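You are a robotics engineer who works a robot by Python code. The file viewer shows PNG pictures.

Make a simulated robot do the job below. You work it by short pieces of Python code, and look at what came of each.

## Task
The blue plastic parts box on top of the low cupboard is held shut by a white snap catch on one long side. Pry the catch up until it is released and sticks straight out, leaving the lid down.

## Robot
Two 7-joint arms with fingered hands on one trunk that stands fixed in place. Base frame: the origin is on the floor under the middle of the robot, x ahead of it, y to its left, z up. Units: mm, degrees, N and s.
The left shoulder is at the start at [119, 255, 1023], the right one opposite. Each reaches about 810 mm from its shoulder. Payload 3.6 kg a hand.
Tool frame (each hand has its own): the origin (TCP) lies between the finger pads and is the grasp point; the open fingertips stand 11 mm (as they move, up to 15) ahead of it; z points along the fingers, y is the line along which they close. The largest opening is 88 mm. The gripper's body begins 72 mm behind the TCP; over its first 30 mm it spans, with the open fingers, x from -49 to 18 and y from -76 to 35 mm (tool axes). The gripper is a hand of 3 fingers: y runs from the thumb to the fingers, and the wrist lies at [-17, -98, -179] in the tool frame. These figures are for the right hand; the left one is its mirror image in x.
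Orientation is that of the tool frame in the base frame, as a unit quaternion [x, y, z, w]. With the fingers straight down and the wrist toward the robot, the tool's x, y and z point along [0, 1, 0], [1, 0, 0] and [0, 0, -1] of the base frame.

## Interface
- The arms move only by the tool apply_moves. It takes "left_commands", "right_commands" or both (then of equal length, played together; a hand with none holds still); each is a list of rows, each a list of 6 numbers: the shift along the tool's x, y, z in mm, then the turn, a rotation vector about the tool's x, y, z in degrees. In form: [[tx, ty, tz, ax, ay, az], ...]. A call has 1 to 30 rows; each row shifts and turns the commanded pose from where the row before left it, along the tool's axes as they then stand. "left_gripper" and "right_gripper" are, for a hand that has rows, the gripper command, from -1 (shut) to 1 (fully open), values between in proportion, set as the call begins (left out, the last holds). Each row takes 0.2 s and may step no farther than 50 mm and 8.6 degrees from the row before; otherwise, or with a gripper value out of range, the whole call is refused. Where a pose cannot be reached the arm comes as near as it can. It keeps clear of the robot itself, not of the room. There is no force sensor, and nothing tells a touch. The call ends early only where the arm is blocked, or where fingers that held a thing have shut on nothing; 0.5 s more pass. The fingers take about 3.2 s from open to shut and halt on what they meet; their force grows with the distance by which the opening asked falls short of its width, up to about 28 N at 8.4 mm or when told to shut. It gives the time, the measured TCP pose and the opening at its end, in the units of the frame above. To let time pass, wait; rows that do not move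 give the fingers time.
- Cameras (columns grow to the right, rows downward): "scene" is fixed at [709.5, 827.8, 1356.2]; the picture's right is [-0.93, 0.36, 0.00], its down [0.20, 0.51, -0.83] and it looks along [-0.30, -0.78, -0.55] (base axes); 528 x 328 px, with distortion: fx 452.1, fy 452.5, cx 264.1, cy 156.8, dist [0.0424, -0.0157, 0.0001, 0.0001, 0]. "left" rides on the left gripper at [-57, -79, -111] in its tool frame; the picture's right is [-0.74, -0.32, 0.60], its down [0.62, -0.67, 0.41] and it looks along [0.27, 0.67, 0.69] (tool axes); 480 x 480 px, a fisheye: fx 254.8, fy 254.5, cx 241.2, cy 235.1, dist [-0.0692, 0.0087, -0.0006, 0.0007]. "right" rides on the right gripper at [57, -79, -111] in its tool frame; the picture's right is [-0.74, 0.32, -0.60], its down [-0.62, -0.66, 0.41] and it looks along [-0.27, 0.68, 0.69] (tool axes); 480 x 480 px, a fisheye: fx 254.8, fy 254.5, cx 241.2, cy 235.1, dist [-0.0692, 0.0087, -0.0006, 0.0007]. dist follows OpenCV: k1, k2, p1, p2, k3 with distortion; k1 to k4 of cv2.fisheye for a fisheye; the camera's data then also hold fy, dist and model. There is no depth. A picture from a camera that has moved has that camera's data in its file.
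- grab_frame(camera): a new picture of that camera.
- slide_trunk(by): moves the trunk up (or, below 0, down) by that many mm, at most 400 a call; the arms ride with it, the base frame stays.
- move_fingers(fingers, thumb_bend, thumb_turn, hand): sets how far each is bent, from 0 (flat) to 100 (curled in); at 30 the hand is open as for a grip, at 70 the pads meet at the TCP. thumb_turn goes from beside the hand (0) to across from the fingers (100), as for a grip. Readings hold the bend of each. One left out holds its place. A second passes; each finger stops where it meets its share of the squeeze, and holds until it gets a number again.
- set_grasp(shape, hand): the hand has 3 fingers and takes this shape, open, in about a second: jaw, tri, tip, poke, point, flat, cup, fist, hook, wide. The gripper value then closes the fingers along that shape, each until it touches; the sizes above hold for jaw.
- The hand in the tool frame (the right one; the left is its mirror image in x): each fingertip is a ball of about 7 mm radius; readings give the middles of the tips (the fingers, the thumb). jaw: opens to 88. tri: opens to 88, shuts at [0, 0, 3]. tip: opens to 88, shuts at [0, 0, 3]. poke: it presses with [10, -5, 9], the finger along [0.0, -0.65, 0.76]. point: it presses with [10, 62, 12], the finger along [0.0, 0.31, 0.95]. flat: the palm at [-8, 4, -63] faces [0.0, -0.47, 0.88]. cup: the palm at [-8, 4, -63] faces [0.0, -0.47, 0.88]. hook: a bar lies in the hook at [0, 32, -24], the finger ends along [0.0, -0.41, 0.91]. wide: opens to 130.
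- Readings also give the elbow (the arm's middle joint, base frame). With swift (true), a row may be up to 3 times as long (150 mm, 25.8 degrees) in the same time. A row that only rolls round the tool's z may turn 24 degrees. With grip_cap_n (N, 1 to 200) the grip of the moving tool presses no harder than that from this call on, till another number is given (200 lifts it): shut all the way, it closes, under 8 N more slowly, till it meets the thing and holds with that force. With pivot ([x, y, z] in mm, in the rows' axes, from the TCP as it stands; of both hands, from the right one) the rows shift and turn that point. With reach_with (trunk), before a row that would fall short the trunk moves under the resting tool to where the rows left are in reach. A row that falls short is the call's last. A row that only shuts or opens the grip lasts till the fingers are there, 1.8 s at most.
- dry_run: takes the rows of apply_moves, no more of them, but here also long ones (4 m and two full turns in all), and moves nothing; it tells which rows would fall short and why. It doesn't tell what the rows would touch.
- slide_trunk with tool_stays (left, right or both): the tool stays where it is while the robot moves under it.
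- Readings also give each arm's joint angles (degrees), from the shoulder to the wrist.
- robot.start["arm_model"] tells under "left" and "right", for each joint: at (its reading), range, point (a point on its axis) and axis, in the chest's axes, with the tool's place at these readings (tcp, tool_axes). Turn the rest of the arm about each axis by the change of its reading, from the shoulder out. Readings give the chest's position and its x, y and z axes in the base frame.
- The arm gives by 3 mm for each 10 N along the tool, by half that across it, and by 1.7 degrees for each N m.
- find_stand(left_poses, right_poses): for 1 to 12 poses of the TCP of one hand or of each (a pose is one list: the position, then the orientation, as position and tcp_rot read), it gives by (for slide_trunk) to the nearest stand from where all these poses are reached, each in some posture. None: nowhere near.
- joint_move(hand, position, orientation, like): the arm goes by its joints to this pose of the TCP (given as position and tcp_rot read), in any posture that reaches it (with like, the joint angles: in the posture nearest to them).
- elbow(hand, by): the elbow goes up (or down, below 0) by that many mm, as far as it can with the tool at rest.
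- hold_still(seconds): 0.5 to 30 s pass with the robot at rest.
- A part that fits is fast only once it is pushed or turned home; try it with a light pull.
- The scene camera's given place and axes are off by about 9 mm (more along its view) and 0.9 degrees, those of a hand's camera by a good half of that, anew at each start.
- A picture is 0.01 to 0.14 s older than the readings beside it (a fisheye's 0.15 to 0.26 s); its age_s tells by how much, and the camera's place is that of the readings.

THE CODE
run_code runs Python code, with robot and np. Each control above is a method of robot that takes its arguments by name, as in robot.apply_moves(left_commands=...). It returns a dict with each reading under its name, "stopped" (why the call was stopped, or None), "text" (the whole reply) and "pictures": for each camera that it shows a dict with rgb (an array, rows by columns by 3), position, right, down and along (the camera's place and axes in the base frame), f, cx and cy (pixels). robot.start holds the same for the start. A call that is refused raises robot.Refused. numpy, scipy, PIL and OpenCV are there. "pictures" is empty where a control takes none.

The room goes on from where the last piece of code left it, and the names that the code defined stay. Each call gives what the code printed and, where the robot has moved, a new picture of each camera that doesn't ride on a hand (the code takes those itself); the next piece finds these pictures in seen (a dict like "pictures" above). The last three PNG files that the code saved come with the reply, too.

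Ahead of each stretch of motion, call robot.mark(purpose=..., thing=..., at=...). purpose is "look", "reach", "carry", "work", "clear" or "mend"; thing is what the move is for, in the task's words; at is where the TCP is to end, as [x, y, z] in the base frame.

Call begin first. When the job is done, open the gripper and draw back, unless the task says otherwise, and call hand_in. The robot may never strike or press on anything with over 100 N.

Request:
begin()

```text
The code runs in /workdir/runs/start0.
clock: 0.0
left_position: [358.6, 427.1, 1013.0]
left_tcp_rot: [0.708, 0.706, 0.0, 0.0]
left_finger_gap: 87.6
left_shape: jaw
left_bend: [30.0, 30.0, 97.0]
left_fingertips: [[-10.2, 50.6, 3.1], [10.2, 51.4, 2.4], [0.4, -50.6, 1.2]]
left_joint angles: [9.4, 74.7, 62.2, 134.1, 94.7, -110.9, 32.6]
left_elbow: [124.8, 561.0, 963.7]
right_position: [498.6, 35.9, 1045.1]
right_tcp_rot: [0.707, 0.707, -0.001, 0.0]
right_finger_gap: 87.5
right_shape: jaw
right_bend: [30.0, 30.0, 97.0]
right_fingertips: [[10.5, 50.8, 2.8], [-9.4, 51.3, 3.5], [-0.1, -51.3, 1.4]]
right_joint angles: [131.6, 7.3, -79.6, 97.7, -99.3, 100.3, -91.3]
right_elbow: [397.9, -266.6, 1170.2]
trunk travel left (down, up): [-169.0, 588.0]
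chest position: [103.9, 1.5, 1026.1]
chest axes: [[0.9651, -0.0002, -0.2621], [-0.0002, 1.0, -0.0014], [0.2621, 0.0014, 0.965]]
at 0 s; pictures: scene
```

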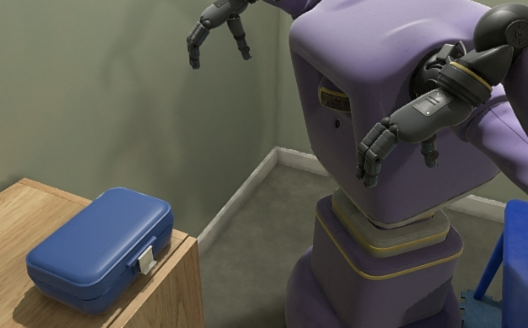

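```python
import numpy as np, cv2, json
from PIL import Image
print(robot.start.keys())
print(robot.start['text'])
print(robot.start['arm_model'])
pics={}
for c in ['scene','left','right']:
    r=robot.grab_frame(camera=c)
    p=r['pictures'][c]; pics[c]=p
    print(c,{k:v for k,v in p.items() if k!='rgb'})
    im=Image.fromarray(p['rgb'])
    im.resize((im.width*2,im.height*2),Image.LANCZOS).save(f'{c}0.png')
```

```text
dict_keys(['stopped', 'text', 'clock', 'left_position', 'left_tcp_rot', 'left_finger_gap', 'left_shape', 'left_bend', 'left_fingertips', 'left_joint angles', 'left_elbow', 'right_position', 'right_tcp_rot', 'right_finger_gap', 'right_shape', 'right_bend', 'right_fingertips', 'right_joint angles', 'right_elbow', 'trunk travel left (down, up)', 'chest position', 'chest axes', 'pictures', 'arm_model'])
clock: 0.0
left_position: [358.6, 427.1, 1013.0]
left_tcp_rot: [0.708, 0.706, 0.0, 0.0]
left_finger_gap: 87.6
left_shape: jaw
left_bend: [30.0, 30.0, 97.0]
left_fingertips: [[-10.2, 50.6, 3.1], [10.2, 51.4, 2.4], [0.4, -50.6, 1.2]]
left_joint angles: [9.4, 74.7, 62.2, 134.1, 94.7, -110.9, 32.6]
left_elbow: [124.8, 561.0, 963.7]
right_position: [498.6, 35.9, 1045.1]
right_tcp_rot: [0.707, 0.707, -0.001, 0.0]
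right_finger_gap: 87.5
right_shape: jaw
right_bend: [30.0, 30.0, 97.0]
right_fingertips: [[10.5, 50.8, 2.8], [-9.4, 51.3, 3.5], [-0.1, -51.3, 1.4]]
right_joint angles: [131.6, 7.3, -79.6, 97.7, -99.3, 100.3, -91.3]
right_elbow: [397.9, -266.6, 1170.2]
trunk travel left (down, up): [-169.0, 588.0]
chest position: [103.9, 1.5, 1026.1]
chest axes: [[0.9651, -0.0002, -0.2621], [-0.0002, 1.0, -0.0014], [0.2621, 0.0014, 0.965]]
{'left': {'at': [9.41, 74.73, 62.18, 134.1, 94.73, -110.91, 32.58], 'range': [[-66.0, 170.0], [-23.0, 147.0], [-147.0, 147.0], [2.0, 144.0], [-164.0, 164.0], [-115.0, 115.0], [-172.0, 172.0]], 'point': [[16.0, 185.2, 0.4], [15.9, 253.2, 0.5], [20.0, 343.5, -23.6], [38.8, 561.1, -53.3], [64.4, 539.4, 37.4], [103.1, 440.5, 201.9], [146.6, 440.5, 168.4]], 'axis': [[0.0004, -1.0, -0.0013], [0.9859, 0.0001, 0.1672], [-0.0437, -0.965, 0.2584], [0.9473, -0.1222, -0.2961], [-0.1975, 0.5051, -0.8401], [-0.3295, -0.8414, -0.4284], [-0.792, -0.0008, 0.6106]], 'slides': [False, False, False, False, False, False, False], 'tcp': [244.8, 424.0, 55.3], 'tool_axes': [[0.0008, 1.0, 0.0024], [0.9642, -0.0014, 0.265], [0.265, 0.0021, -0.9642]]}, 'right': {'at': [131.6, 7.29, -79.55, 97.73, -99.29, 100.26, -91.35], 'range': [[-66.0, 170.0], [-23.0, 147.0], [-147.0, 147.0], [2.0, 144.0], [-164.0, 164.0], [-115.0, 115.0], [-172.0, 172.0]], 'point': [[16.1, -188.0, 0.0], [16.1, -256.0, -0.1], [85.3, -268.0, 61.7], [246.0, -267.4, 212.5], [255.5, -176.6, 244.4], [230.6, 16.0, 269.6], [274.1, 16.1, 236.0]], 'axis': [[0.0004, -1.0, -0.0013], [0.6666, 0.0012, -0.7454], [0.7394, -0.1275, 0.6611], [-0.6727, -0.1811, 0.7174], [-0.1274, 0.9835, 0.1288], [-0.6107, 0.0245, -0.7915], [0.7917, 0.0014, -0.6109]], 'slides': [False, False, False, False, False, False, False], 'tcp': [372.3, 33.1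, 122.9], 'tool_axes': [[-0.0005, 1.0, 0.0017], [0.9643, 0.0, 0.2647], [0.2647, 0.0018, -0.9643]]}}
scene {'position': array([ 709.5,  827.8, 1356.2]), 'right': array([-0.9345,  0.356 ,  0.    ]), 'down': array([ 0.1959,  0.5142, -0.835 ]), 'along': array([-0.2973, -0.7803, -0.5502]), 'f': 452.1, 'cx': 264.1, 'cy': 156.8, 'fy': 452.5, 'dist': array([ 0.0424, -0.0157,  0.0001,  0.0001,  0.    ]), 'model': 'radial', 'age_s': 0.034}
left {'position': array([ 278.6,  369. , 1123.1]), 'right': array([-0.3203, -0.7334, -0.5995]), 'down': array([-0.6634,  0.6255, -0.4107]), 'along': array([ 0.6763,  0.2661, -0.687 ]), 'f': 254.8, 'cx': 241.2, 'cy': 235.1, 'fy': 254.5, 'dist': array([-0.0692,  0.0087, -0.0006,  0.0007]), 'model': 'fisheye', 'age_s': 0.192}
right {'position': array([ 418.9,   95.4, 1158.5]), 'right': array([ 0.3194, -0.734 ,  0.5994]), 'down': array([-0.6652, -0.6241, -0.4097]), 'along': array([ 0.6748, -0.2679, -0.6876]), 'f': 254.8, 'cx': 241.2, 'cy': 235.1, 'fy': 254.5, 'dist': array([-0.0692,  0.0087, -0.0006,  0.0007]), 'model': 'fisheye', 'age_s': 0.205}
at 0 s; pictures: scene0.png, left0.png, right0.png
```

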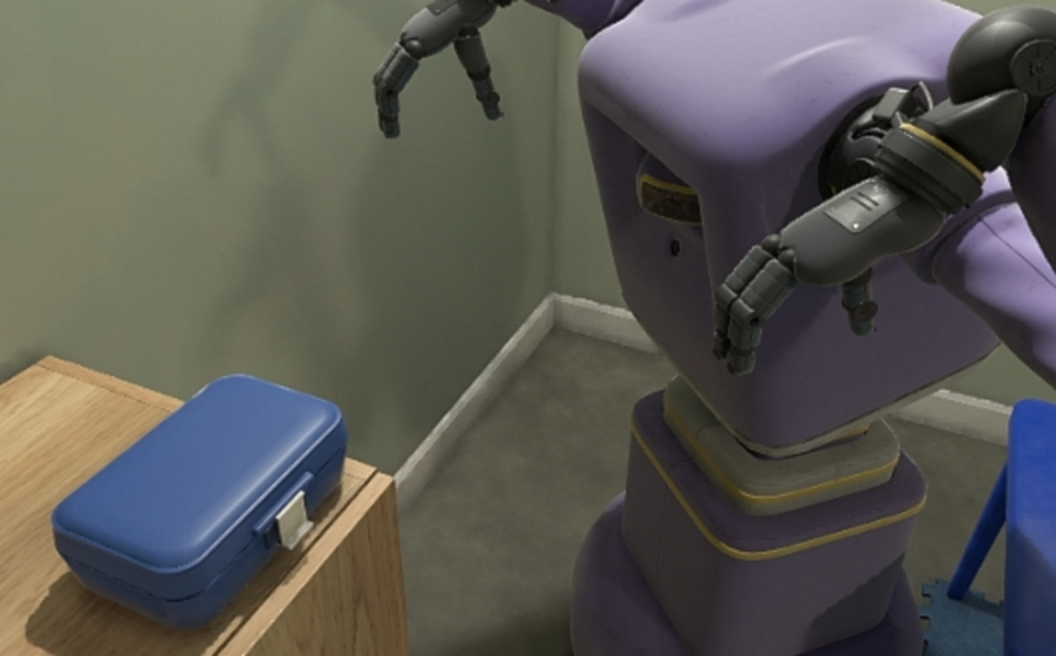

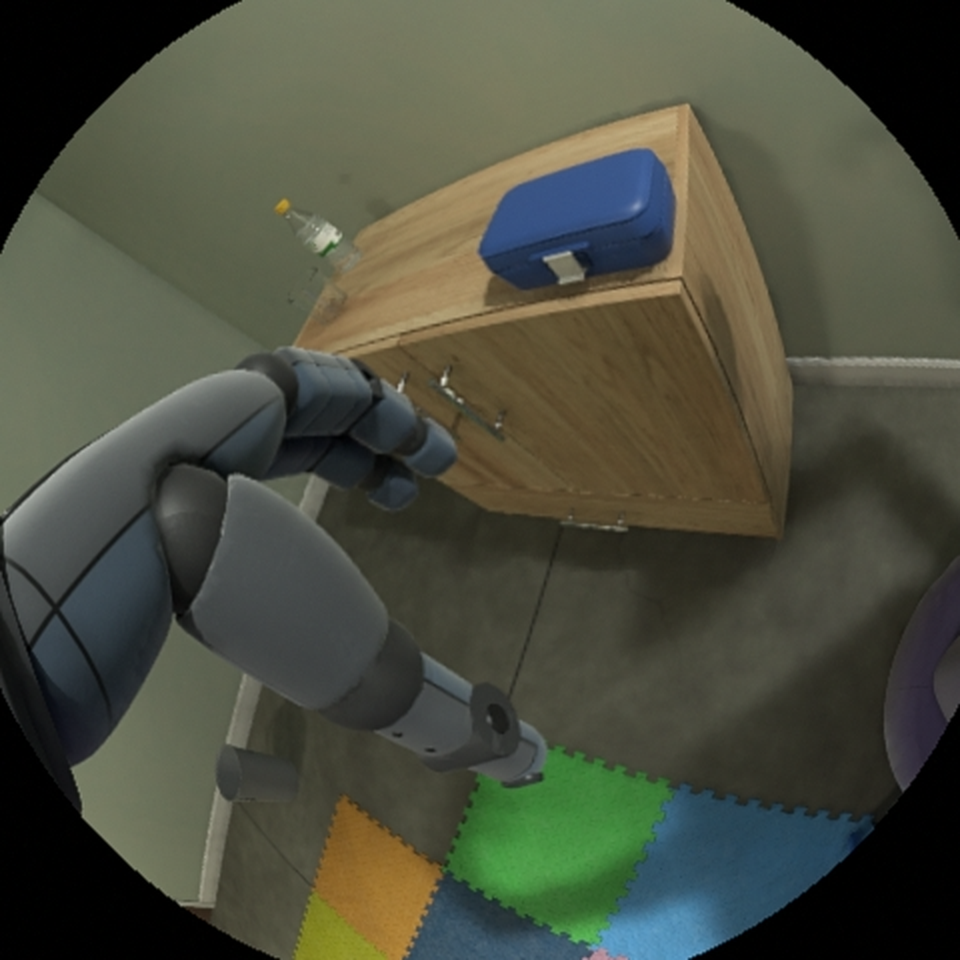

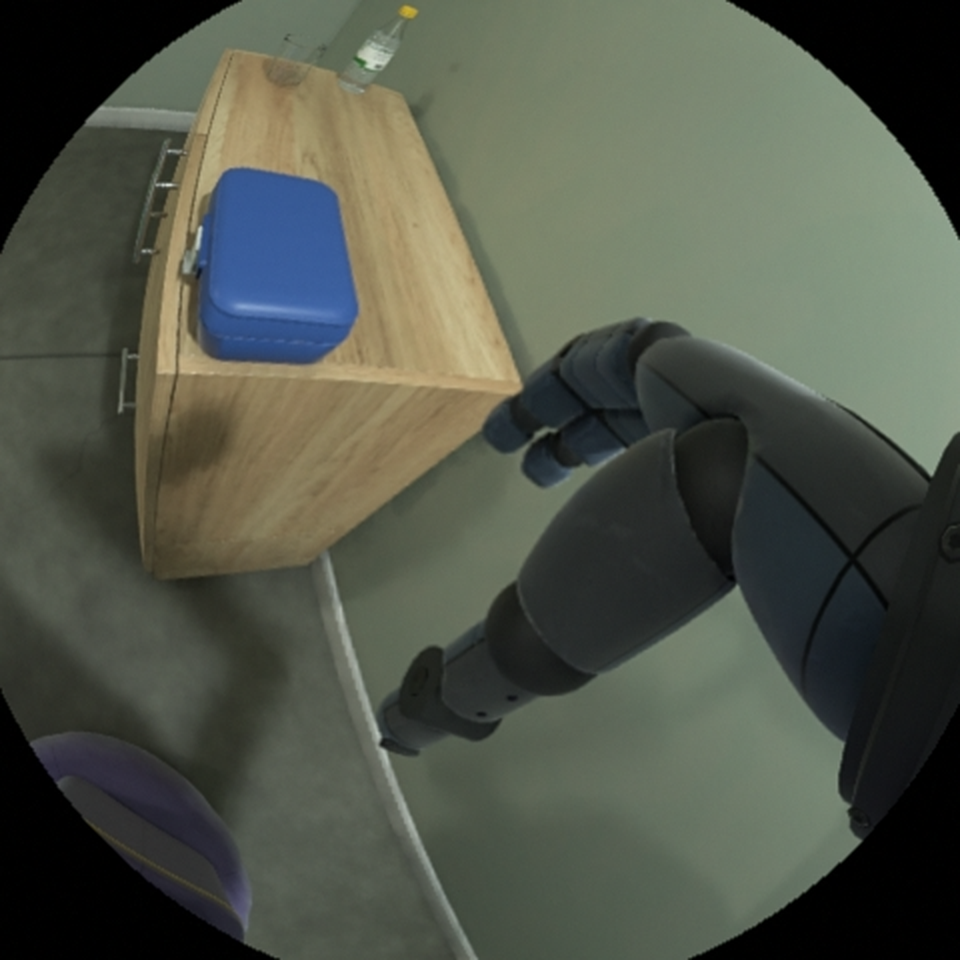

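```python
def avg(c,n=6):
    ps=[robot.grab_frame(camera=c)['pictures'][c] for _ in range(n)]
    p=dict(ps[-1]); p['rgb']=np.mean([q['rgb'].astype(float) for q in ps],0).round().astype(np.uint8); return p
def crop(p,box,s,name,grid=10,pts=None):
    from PIL import ImageDraw
    x0,y0,x1,y1=box
    im=Image.fromarray(p['rgb']).crop(box).resize(((x1-x0)*s,(y1-y0)*s),Image.BICUBIC)
    d=ImageDraw.Draw(im)
    if grid:
        for x in range((x0//grid+1)*grid,x1,grid):
            X=(x-x0+.5)*s; d.line([(X,0),(X,8)],fill='red'); d.text((X+2,8),str(x),fill='red')
        for y in range((y0//grid+1)*grid,y1,grid):
            Y=(y-y0+.5)*s; d.line([(0,Y),(8,Y)],fill='red'); d.text((10,Y-5),str(y),fill='red')
    if pts is not None:
        for (u,v) in pts:
            X=(u-x0+.5)*s;Y=(v-y0+.5)*s
            d.ellipse([X-2,Y-2,X+2,Y+2],fill='red')
    im.save(name)
for c in pics: pics[c]=avg(c)
crop(pics['scene'],(110,220,210,300),10,'a.png')
crop(pics['left'],(255,105,355,165),10,'b.png')
crop(pics['right'],(70,95,140,195),10,'c.png')
```

```text
at 0 s; pictures: a.png, b.png, c.png
```

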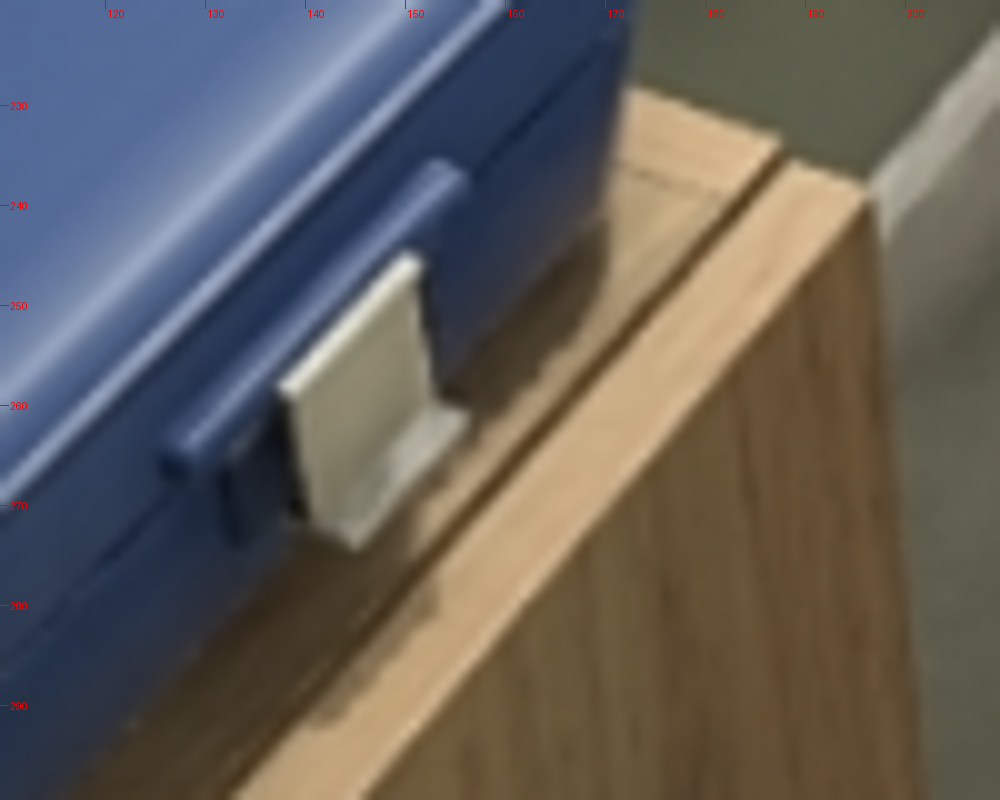

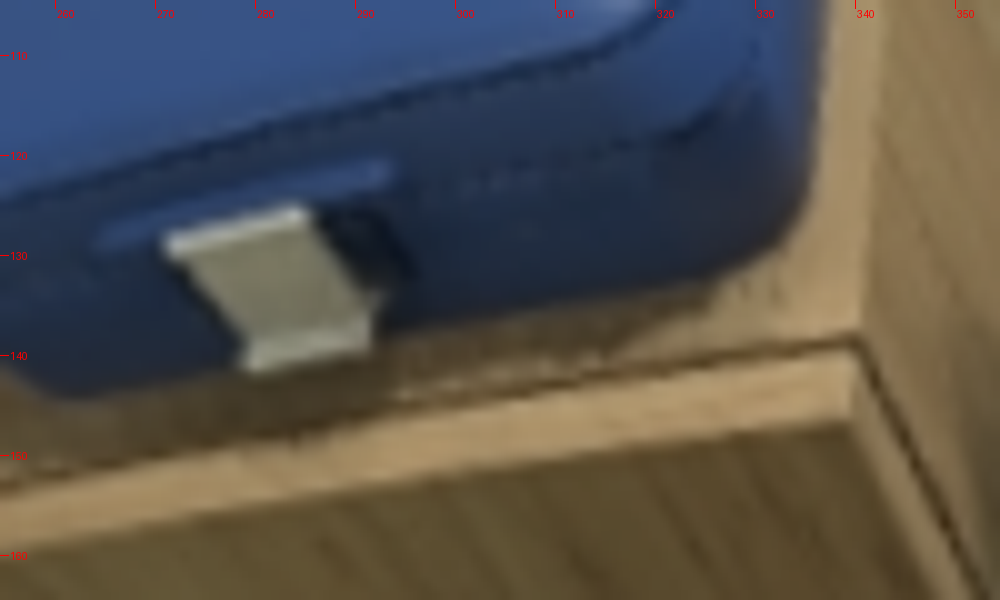

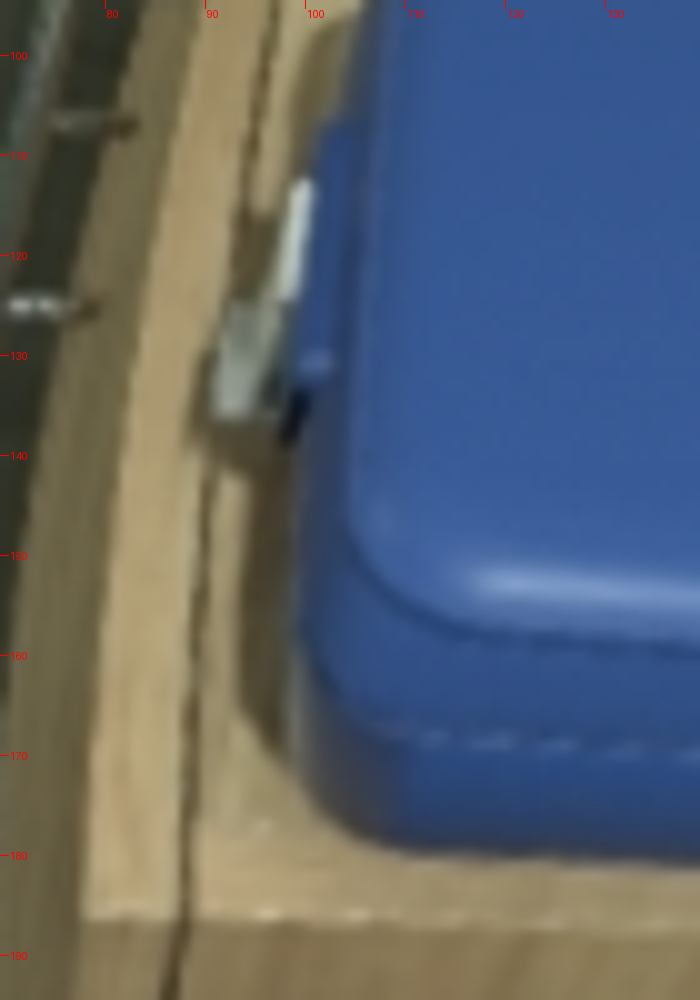

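```python
from scipy.spatial.transform import Rotation as Rot
from scipy.optimize import least_squares
np.set_printoptions(precision=2,suppress=True)
def K(p): return np.array([[p['f'],0,p['cx']],[0,p['fy'],p['cy']],[0,0,1.]])
def Rc(p): return np.array([p['right'],p['down'],p['along']],float)
def ray(p,uv):
    a=np.array([[uv]],float)
    if p['model']=='fisheye': n=cv2.fisheye.undistortPoints(a,K(p),np.array(p['dist'],float))[0,0]
    else: n=cv2.undistortPoints(a,K(p),np.array(p['dist'],float))[0,0]
    d=Rc(p).T@np.array([n[0],n[1],1]); return np.array(p['position'],float),d/np.linalg.norm(d)
def proj(p,X):
    X=np.atleast_2d(np.array(X,float)); c=(X-p['position'])@Rc(p).T
    if p['model']=='fisheye':
        r=np.hypot(c[:,0],c[:,1]); th=np.arctan2(r,c[:,2]); k=p['dist']
        td=th*(1+k[0]*th**2+k[1]*th**4+k[2]*th**6+k[3]*th**8)
        return np.c_[p['f']*td*c[:,0]/r+p['cx'],p['fy']*td*c[:,1]/r+p['cy']]
    return cv2.projectPoints(c,np.zeros(3),np.zeros(3),K(p),np.array(p['dist'],float))[0][:,0]
def tri(obs):
    A=np.zeros((3,3));b=np.zeros(3)
    rs=[ray(p,uv) for p,uv in obs]
    for o,d in rs:
        M=np.eye(3)-np.outer(d,d);A+=M;b+=M@o
    X=np.linalg.solve(A,b)
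    return X,np.array([np.linalg.norm(np.cross(X-o,d)) for o,d in rs])
def onz(p,uv,z):
    o,d=ray(p,uv); return o+d*(z-o[2])/d[2]
S,L,Rr=pics['scene'],pics['left'],pics['right']
feat={
'cup_front_corner':[(S,(196.3,238.6)),(L,(339.5,146)),(Rr,(77.8,186.3))],
'cup_seam':[(S,(188.3,234.2)),(L,(340,138.5)),(Rr,(88,186.3))],
'cup_back':[(S,(24.5,177.5)),(L,(344.3,51.5)),(Rr,(261,193.5))],
'catch_top_R':[(S,(151.3,245.3)),(L,(284.3,126.3)),(Rr,(97.3,124.3))],
'catch_top_L':[(S,(138.6,258.8)),(L,(270.5,129.8)),(Rr,(99,112.5))],
'lip_R':[(S,(156.4,261)),(L,(291,138.5)),(Rr,(90.7,135.7))],
'lip_L':[(S,(144.8,274)),(L,(278.3,141)),(Rr,(92.7,124.7))],
}
for k,v in feat.items(): print(k,*tri(v))
crop(S,(0,165,210,328),5,'a.png')
crop(L,(140,40,360,190),5,'b.png')
crop(Rr,(60,15,280,215),5,'c.png')
```

```text
cup_front_corner [610.8  246.25 802.7 ] [3.52 4.55 3.06]
cup_seam [622.43 232.86 805.06] [2.93 4.32 2.74]
cup_back [894.04 -41.66 813.35] [ 1.71 10.59  9.32]
catch_top_R [689.28 296.8  859.96] [3.18 4.24 2.19]
catch_top_L [711.43 319.37 860.79] [3.27 4.86 2.43]
lip_R [685.98 301.73 829.99] [3.26 4.26 2.32]
lip_L [707.23 322.3  830.43] [2.96 4.53 2.4 ]
at 0 s; pictures: a.png, b.png, c.png
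```

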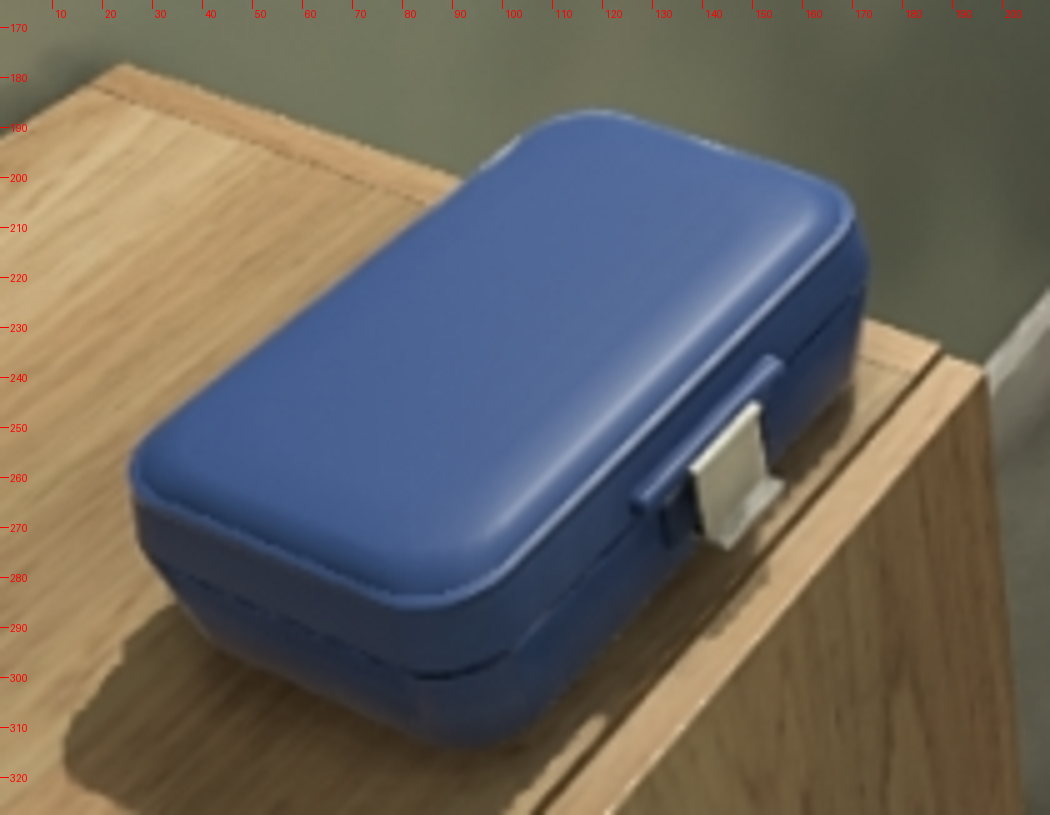

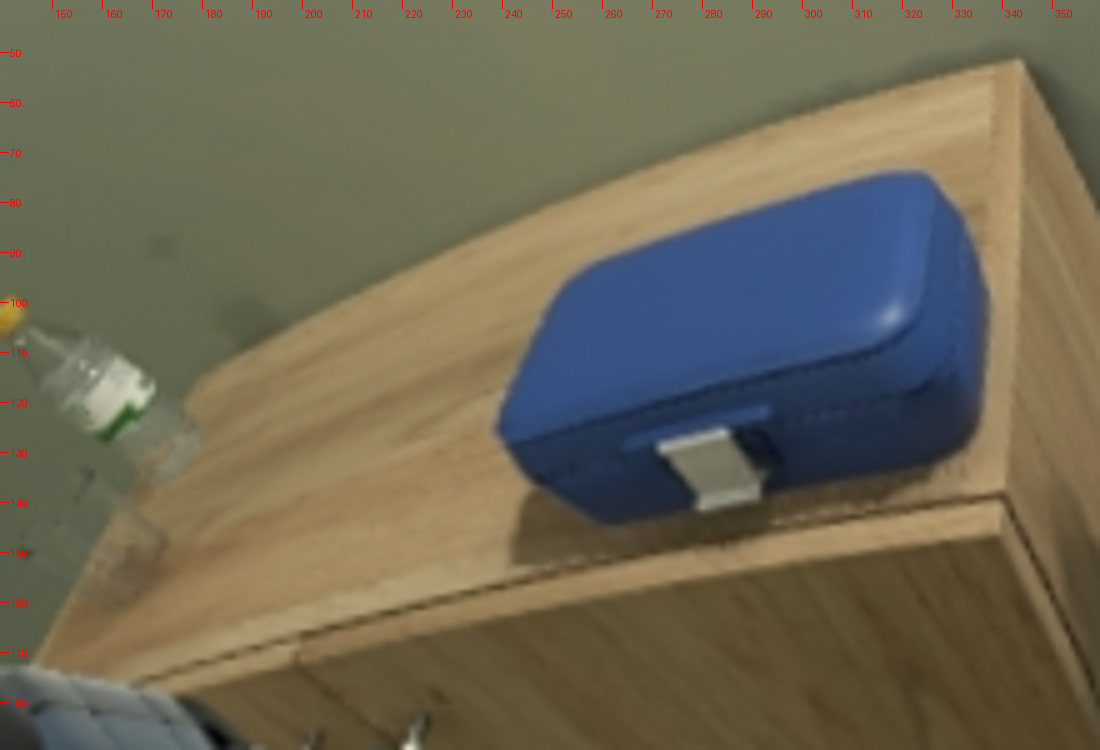

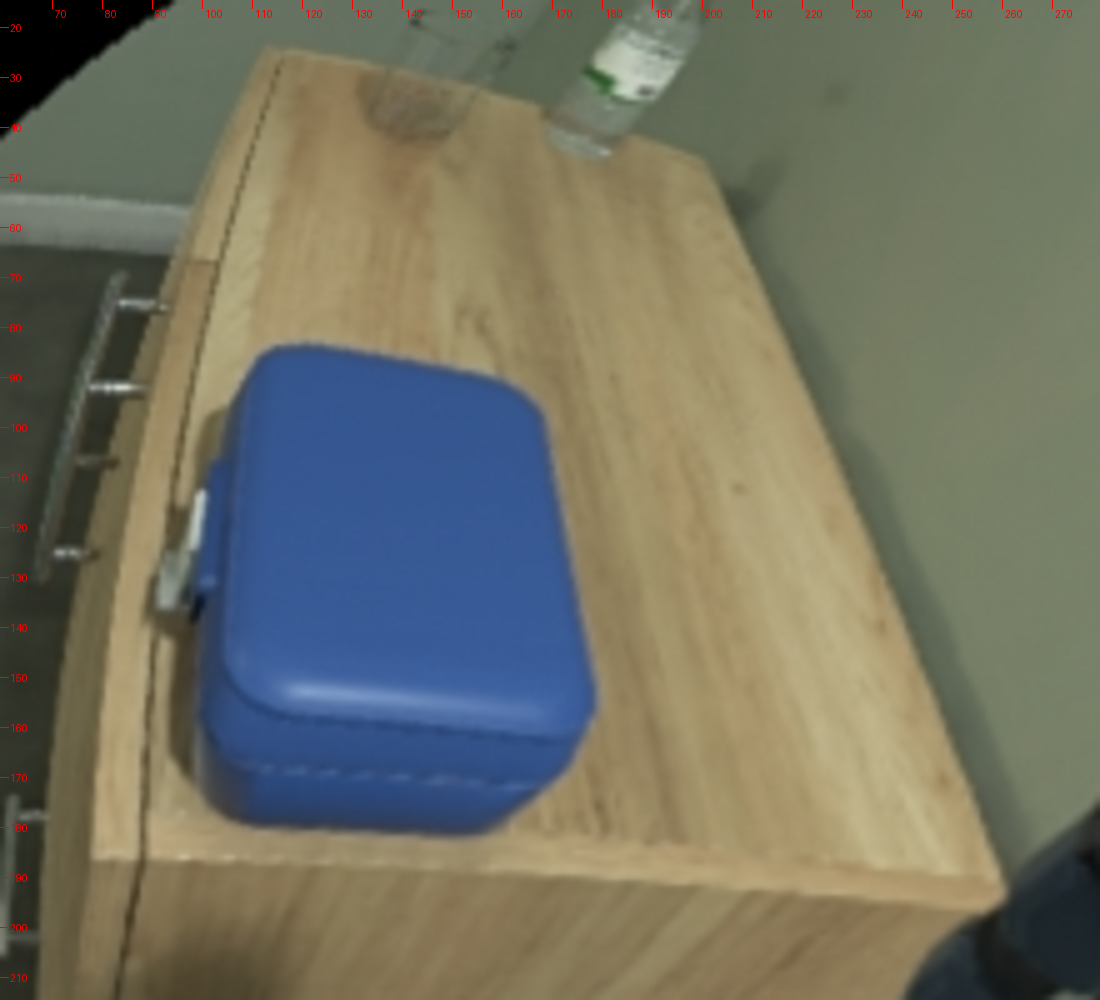

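```python
st=robot.start
def pose(r,h): return np.array(r[h+'_position'],float),Rot.from_quat(r[h+'_tcp_rot'])
def tips(r,h):
    p,R=pose(r,h); return p+R.apply(np.array(r[h+'_fingertips'],float))
for h in ['left','right']:
    print(h,tips(st,h),proj(S,tips(st,h)),proj(pics[h],tips(st,h)))
crop(S,(345,110,455,200),9,'a.png',pts=proj(S,tips(st,'left')))
crop(S,(175,0,275,80),10,'b.png',pts=proj(S,tips(st,'right')))
crop(L,(130,160,300,410),4,'c.png',pts=proj(L,tips(st,'left')))
```

```text
left [[ 409.17  416.76 1009.9 ]
 [ 410.03  437.15 1010.6 ]
 [ 308.    427.64 1011.8 ]] [[365.44 171.12]
 [373.37 179.36]
 [434.49 159.12]] [[228.43 220.53]
 [207.38 237.35]
 [270.18 362.43]]
right [[ 549.4    46.4  1042.21]
 [ 549.9    26.5  1041.54]
 [ 447.3    35.8  1043.77]] [[193.89  63.35]
 [191.14  59.93]
 [244.82  53.48]] [[252.36 223.07]
 [271.38 240.21]
 [209.61 364.32]]
at 0 s; pictures: a.png, b.png, c.png
```

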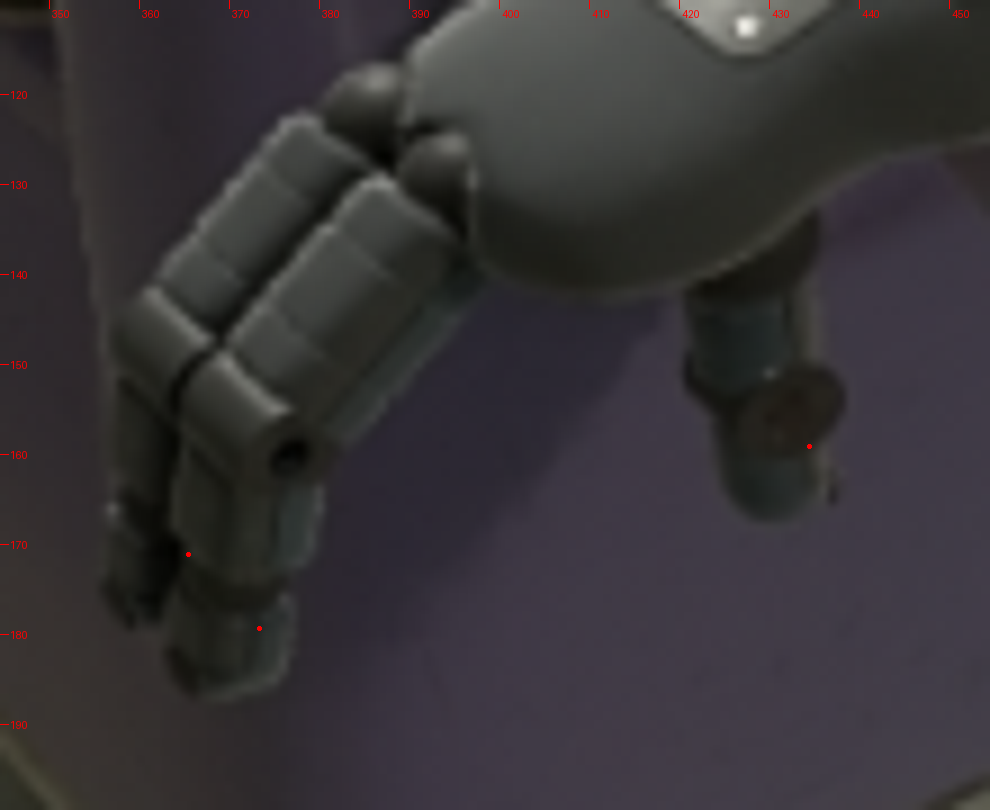

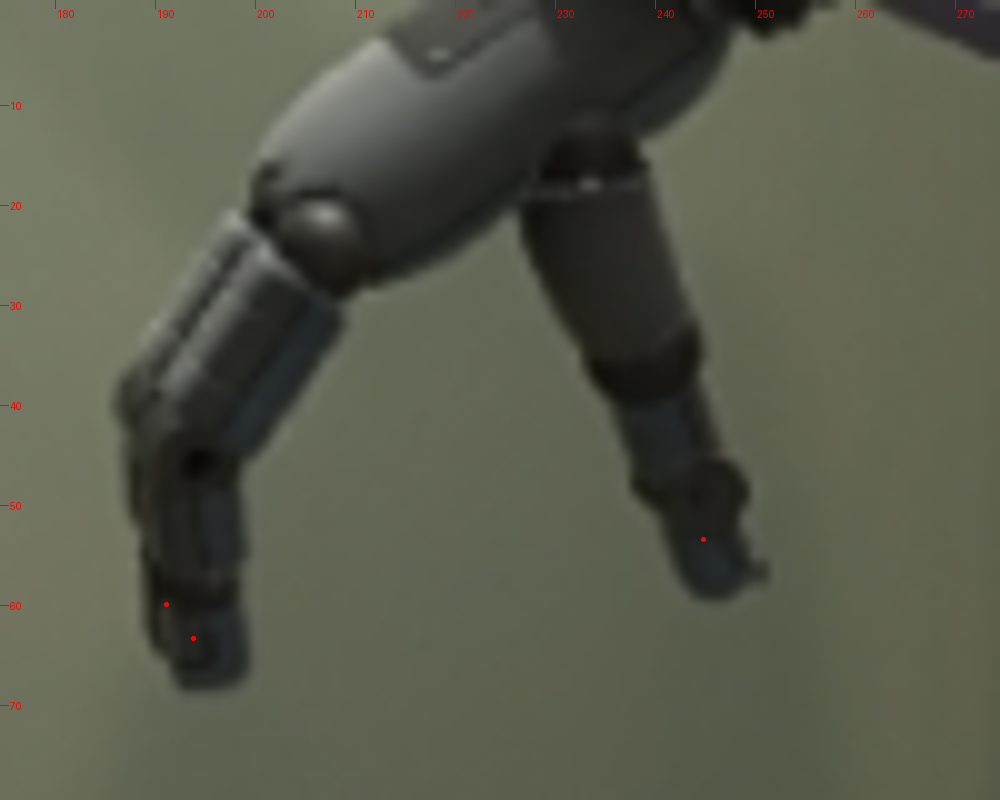

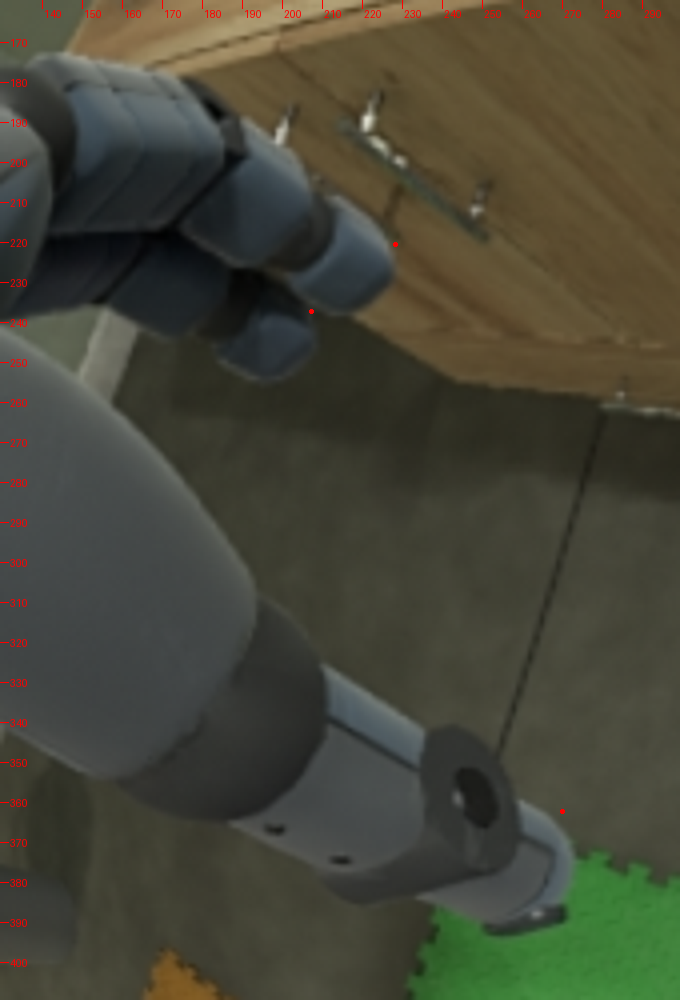

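```python
r=robot.grab_frame(camera='right'); print(r['text']); print(r.keys())
crop(Rr,(180,190,300,390),5,'a.png',pts=proj(Rr,tips(st,'right')))
crop(L,(170,190,290,400),5,'b.png',pts=proj(L,tips(st,'left')))
crop(Rr,(40,50,180,300),4,'c.png')
```

```text
taken
dict_keys(['stopped', 'text', 'taken', 'pictures'])
at 0 s; pictures: a.png, b.png, c.png
```

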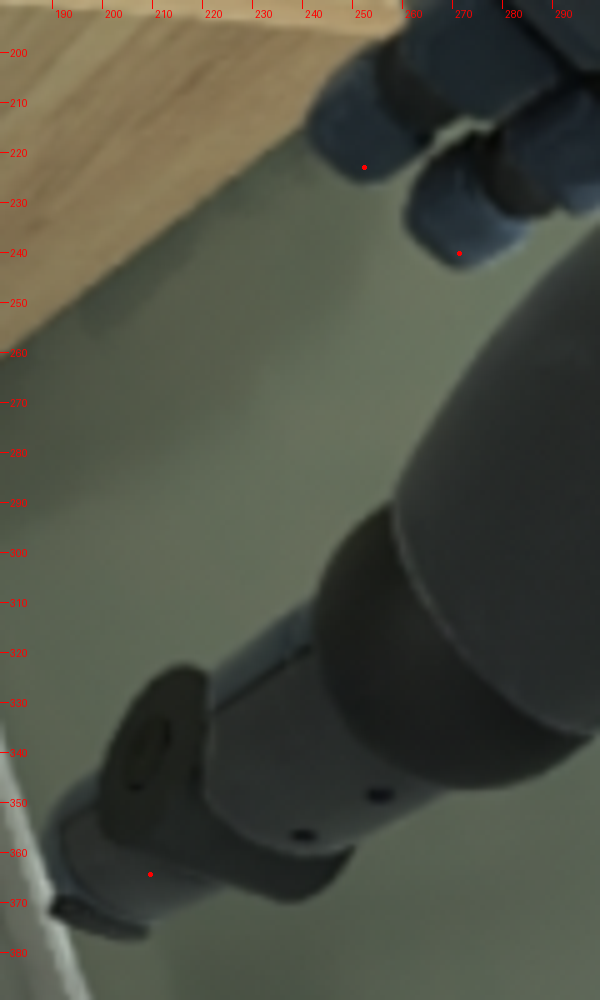

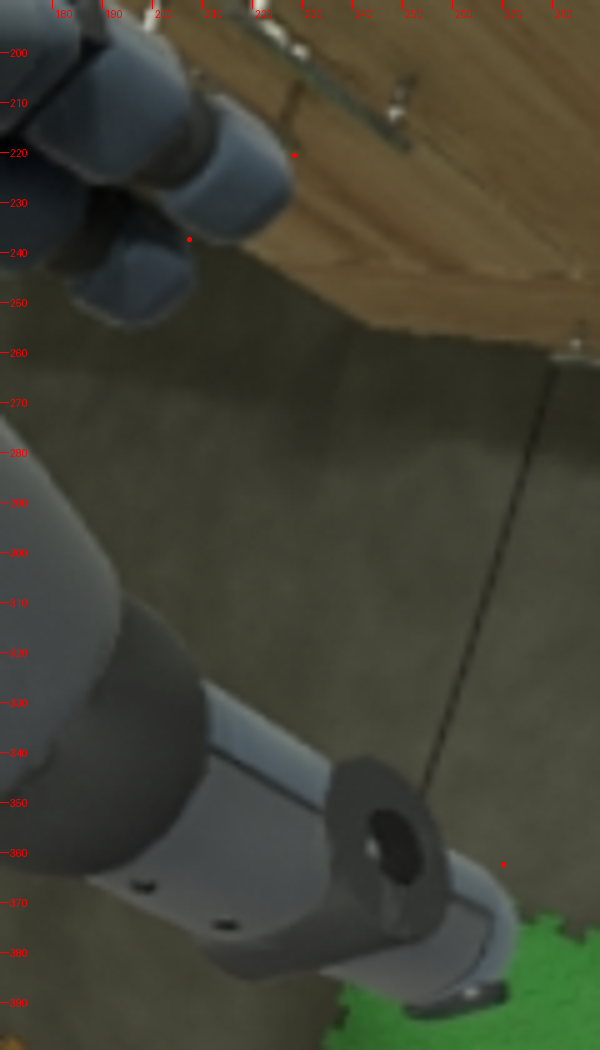

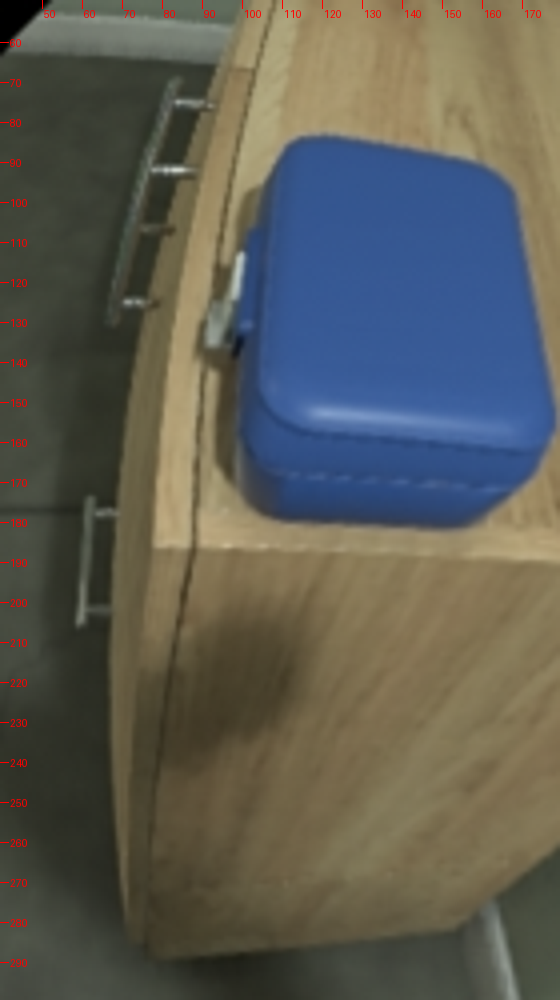

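```python
def corr(p,d):
    q=dict(p); R=Rc(p)
    q['position']=np.array(p['position'],float)+R.T@d[:3]
    R2=Rot.from_rotvec(np.radians(d[3:])).as_matrix()@R
    q['right'],q['down'],q['along']=R2
    return q
tl,tr=tips(st,'left'),tips(st,'right')
known=[('left',L,tl[0],(217,227),1.5),('left',L,tl[1],(198,244.5),1.5),('left',L,tl[2],(258,375),2),
('right',Rr,tr[0],(252,215.5),3),('right',Rr,tr[1],(270.5,232.5),3),('right',Rr,tr[2],(202.5,360.5),3),
('scene',S,tl[0],(361.8,173.5),1.5),('scene',S,tl[1],(370.5,181.5),1),('scene',S,tl[2],(430.3,162),1),('scene',S,tr[0],(195.5,64.5),1.2),('scene',S,tr[2],(245.8,56),1.2)]
nm={id(S):'scene',id(L):'left',id(Rr):'right'}
F={k:[(nm[id(p)],p,uv) for p,uv in v] for k,v in feat.items()}
F['door_split']=[('left',L,(199.3,166.5)),('right',Rr,(102.7,66.5))]
cams=['scene','left','right']
def BA(F,known,level):
    keys=list(F)
    X0=np.array([tri([(p,uv) for _,p,uv in F[k]])[0] for k in keys])
    def res(x):
        D={c:x[6*i:6*i+6] for i,c in enumerate(cams)}; X=dict(zip(keys,x[18:].reshape(-1,3)))
        o=[D['scene']/np.array([7,7,12,.7,.7,.7]),D['left']/np.array([4,4,6,.4,.4,.4]),D['right']/np.array([4,4,6,.4,.4,.4])]
        for c,p,P,uv,s in known: o.append((proj(corr(p,D[c]),P)[0]-uv)/s)
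        for k in keys:
            for c,p,uv in F[k]: o.append((proj(corr(p,D[c]),X[k])[0]-uv)/0.6)
        for grp in level:
            z=np.array([X[k][2] for k in grp]); o.append((z-z.mean())/0.5)
        return np.concatenate(o)
    s=least_squares(res,np.r_[np.zeros(18),X0.ravel()])
    D={c:s.x[6*i:6*i+6] for i,c in enumerate(cams)}; X=dict(zip(keys,s.x[18:].reshape(-1,3)))
    sd=np.sqrt(np.diag(np.linalg.inv(s.jac.T@s.jac)))[18:].reshape(-1,3)
    print('cost',s.cost,len(s.fun)-len(s.x)); print(D)
    for k,e in zip(keys,sd): print(k,X[k],e)
    return D,X,s
level=[['cup_front_corner','cup_seam','cup_back','door_split'],['catch_top_R','catch_top_L'],['lip_R','lip_L']]
D,X,s=BA(F,known,level); print(s.fun)
Sc,Lc,Rcc=corr(S,D['scene']),corr(L,D['left']),corr(Rr,D['right'])
```

```text
cost 19.79588834676594 52
{'scene': array([ -0.18,   0.77, -11.79,  -0.16,  -0.12,   0.98]), 'left': array([ 6.92, -4.94,  5.54,  0.04,  0.28,  0.37]), 'right': array([ 2.69,  2.59,  3.15,  0.94,  0.41, -0.29])}
cup_front_corner [609.98 243.39 800.34] [1.76 1.53 1.98]
cup_seam [622.31 229.65 800.78] [1.81 1.56 1.99]
cup_back [902.4  -49.67 800.95] [3.45 3.18 2.08]
catch_top_R [690.51 293.3  854.67] [1.96 1.57 1.79]
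catch_top_L [713.11 315.88 854.79] [2.09 1.6  1.8 ]
lip_R [686.98 298.47 824.4 ] [2.03 1.59 1.92]
lip_L [708.46 319.19 824.41] [2.14 1.61 1.93]
door_split [907.44 513.11 800.68] [4.75 2.96 2.07]
[-0.03  0.11 -0.98 -0.22 -0.17  1.41  1.73 -1.24  0.92  0.1   0.7   0.94
  0.67  0.65  0.52  2.36  1.04 -0.73  1.46  0.   -0.02 -0.4  -0.63  0.6
 -0.51 -0.19 -0.15 -0.03  1.03 -0.53  0.4  -0.19 -0.53 -0.11 -0.01  0.63
  0.13 -0.15  0.17 -0.46  1.05 -1.13 -0.75  0.02  0.66 -0.67  0.07  0.15
  0.26  0.46  0.4  -0.13 -0.26  0.69 -1.33  0.77  0.1   2.    0.18  0.17
  0.08 -0.48 -0.08 -0.23 -0.27  0.41  0.22 -0.88 -0.79  0.24  0.   -0.07
  0.08  0.16  0.08 -0.13 -0.6  -0.17  0.28 -0.08 -0.87  0.01  0.23  0.07
  0.   -0.28 -0.69  0.18  0.53 -0.01 -0.12  0.12 -0.01  0.01]
at 0 s; pictures: none, as the robot has not moved
```

```python
ang=np.radians(44.5)
U=np.array([np.cos(ang),np.sin(ang),0]); N=np.array([-np.sin(ang),np.cos(ang),0]); Z=np.array([0,0,1.])
O=(X['catch_top_R']+X['catch_top_L'])/2; O[2]=0
def toB(P): return (np.array(P)-O)@np.array([U,N,Z]).T
def frB(b): return O+np.array(b,float)@np.array([U,N,Z])
for k in X: print(k,toB(X[k]))
# lid rim (dark/bright line) points
rim={'S':[(25.5,260),(35,268),(50,274.5),(70,283),(82,286),(92,283),(110,267),(130,248),(150,229),(166,213),(170,206)],
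'L':[(243,127.5),(260,122.7),(280,117.5),(300,112.7),(314,109.3),(321,105),(325,92),(326.5,80)],
'R':[(104.3,145),(106,152),(112,157),(130,159.3),(150,161),(170,162.3)]}
cm={'S':Sc,'L':Lc,'R':Rcc}
def sdf(P,c,a,hl,hw,r):
    u=np.array([np.cos(a),np.sin(a)]);n=np.array([-u[1],u[0]])
    q=np.abs([(P[:2]-c)@u,(P[:2]-c)@n])-np.array([hl-r,hw-r])
    return np.linalg.norm(np.maximum(q,0))+min(q.max(),0)-r
rim['S']+= [(105,190.5),(118,186.5)]
rim['R']+=[(178.5,153),(168,98)]
def res(x): return [sdf(onz(cm[k],uv,x[6]),x[:2],np.radians(x[2]),x[3],x[4],x[5]) for k in rim for uv in rim[k]]
s=least_squares(res,[756,250,44,110,70,25,880]); print(s.x,s.fun, toB([*s.x[:2],0]))
print('ledge',toB(tri([(Sc,(156,237.5)),(Lc,(293.3,123)),(Rcc,(99.3,131.5))])[0]),toB(tri([(Sc,(128.3,265.5)),(Lc,(264,130)),(Rcc,(101.7,107))])[0]))
for uv in [(121.5,327),(147,299),(170,271)]: print(toB(onz(Sc,uv,800.6)))
print('handles',toB(tri([(Lc,(251,219)),(Rcc,(67.5,130))])[0]),toB(tri([(Lc,(214,190)),(Rcc,(74.5,103))])[0]))
```

```text
cup_front_corner [-108.39   20.71  800.34]
cup_seam [-109.23    2.27  800.78]
cup_back [-105.24 -393.27  800.95]
catch_top_R [-15.97  -0.13 854.67]
catch_top_L [ 15.97   0.13 854.79]
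lip_R [-14.87   6.03 824.4 ]
lip_L [ 14.98   5.75 824.41]
door_split [292.82   4.6  800.68]
[757.43 246.91  44.23 101.93  65.85  22.94 868.06] [-0.89  0.95  0.73  0.19 -0.46 -1.72 -2.3  -1.48 -0.56 -0.94  0.62  1.11
  0.43  1.09  1.07  1.33  1.06  0.16 -0.8  -1.5  -2.32  0.79  1.12  1.38
  1.09  1.05 -0.39 -0.23 -0.58] [ -0.77 -80.13   0.  ]
ledge [-34.04  -5.05 853.86] [ 33.5   -4.29 854.86]
[ 92.12  21.81 800.6 ]
[ 37.13  23.99 800.6 ]
[-24.    22.84 800.6 ]
handles [243.84  61.59 588.64] [232.8   57.94 736.12]
at 0 s; pictures: none, as the robot has not moved
```

```python
rim={'S':[(26,262),(35,268),(50,274.5),(70,283),(82,286),(92,283),(110,268.5),(130,249.5),(150,230),(166,214)],
'L':[(243,127.5),(260,122.7),(280,117.5),(300,112.7),(314,109.3),(321,105),(325,92),(326.5,80)],
'R':[(104.3,145),(106,152),(112,157),(130,159.3),(150,161),(170,162.3)]}
seam={'S':[(50,286),(70,295.5),(86,300.3),(98,296),(112,281.5),(160,234),(170,223)],
'L':[(302,122.7),(320,118.3),(326,115),(249,136)],
'R':[(108,167.5),(120,168.7),(135,169.7),(160,171.3)]}
def res(x): return [sdf(onz(cm[k],uv,x[6]),x[:2],np.radians(x[2]),x[3],x[4],x[5]) for k in rim for uv in rim[k]]+[sdf(onz(cm[k],uv,x[7]),x[:2],np.radians(x[2]),x[3],x[4],x[5])-x[8] for k in seam for uv in seam[k]]+[sdf(onz(Rcc,(178.5,155),x[6]),x[:2],np.radians(x[2]),x[3],x[4],x[5])]
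s=least_squares(res,[756,250,44,110,70,25,875,850,0]); print(s.x,s.fun, toB([*s.x[:2],0]))
def ring(x,z,ins=0):
    a=np.radians(x[2]);u=np.array([np.cos(a),np.sin(a),0]);n=np.array([-u[1],u[0],0]);c=np.array([x[0],x[1],z]);out=[]
    for t in np.linspace(0,2*np.pi,24,endpoint=False)+.01:
        out.append(c+u*(np.sign(np.cos(t))*(x[3]-x[5])+(x[5]-ins)*np.cos(t))+n*(np.sign(np.sin(t))*(x[4]-x[5])+(x[5]-ins)*np.sin(t)))
    o2=[]
    for i in range(24):
        a_,b_=out[i],out[(i+1)%24];m=max(1,int(np.linalg.norm(a_-b_)/12))
        o2+=[a_+(b_-a_)*j/m for j in range(m)]
    return np.array(o2)
bx=s.x
P=np.r_[ring(bx,bx[6]),ring(bx,bx[6]+7,12)]
crop(S,(0,165,210,328),5,'a.png',pts=proj(Sc,P))
crop(L,(220,60,360,170),7,'b.png',pts=proj(Lc,P))
crop(Rr,(70,70,200,195),7,'c.png',pts=proj(Rcc,P))
```

```text
[757.28 247.64  44.5  101.87  65.63  23.55 867.81 846.08   3.85] [-0.25  0.32  0.22 -0.15 -0.95 -2.5  -1.23 -0.12  0.42  0.3   0.15  0.13
  0.62  0.55 -0.09 -0.72 -1.26 -1.87  0.69  1.29  1.58  1.23  1.35  0.22
 -0.25  0.38  1.6   0.28 -2.56  0.14 -0.8   0.46 -1.45 -1.37  3.23  1.35
 -0.37 -0.09 -0.53  0.07] [ -0.36 -79.5    0.  ]
at 0 s; pictures: a.png, b.png, c.png
```

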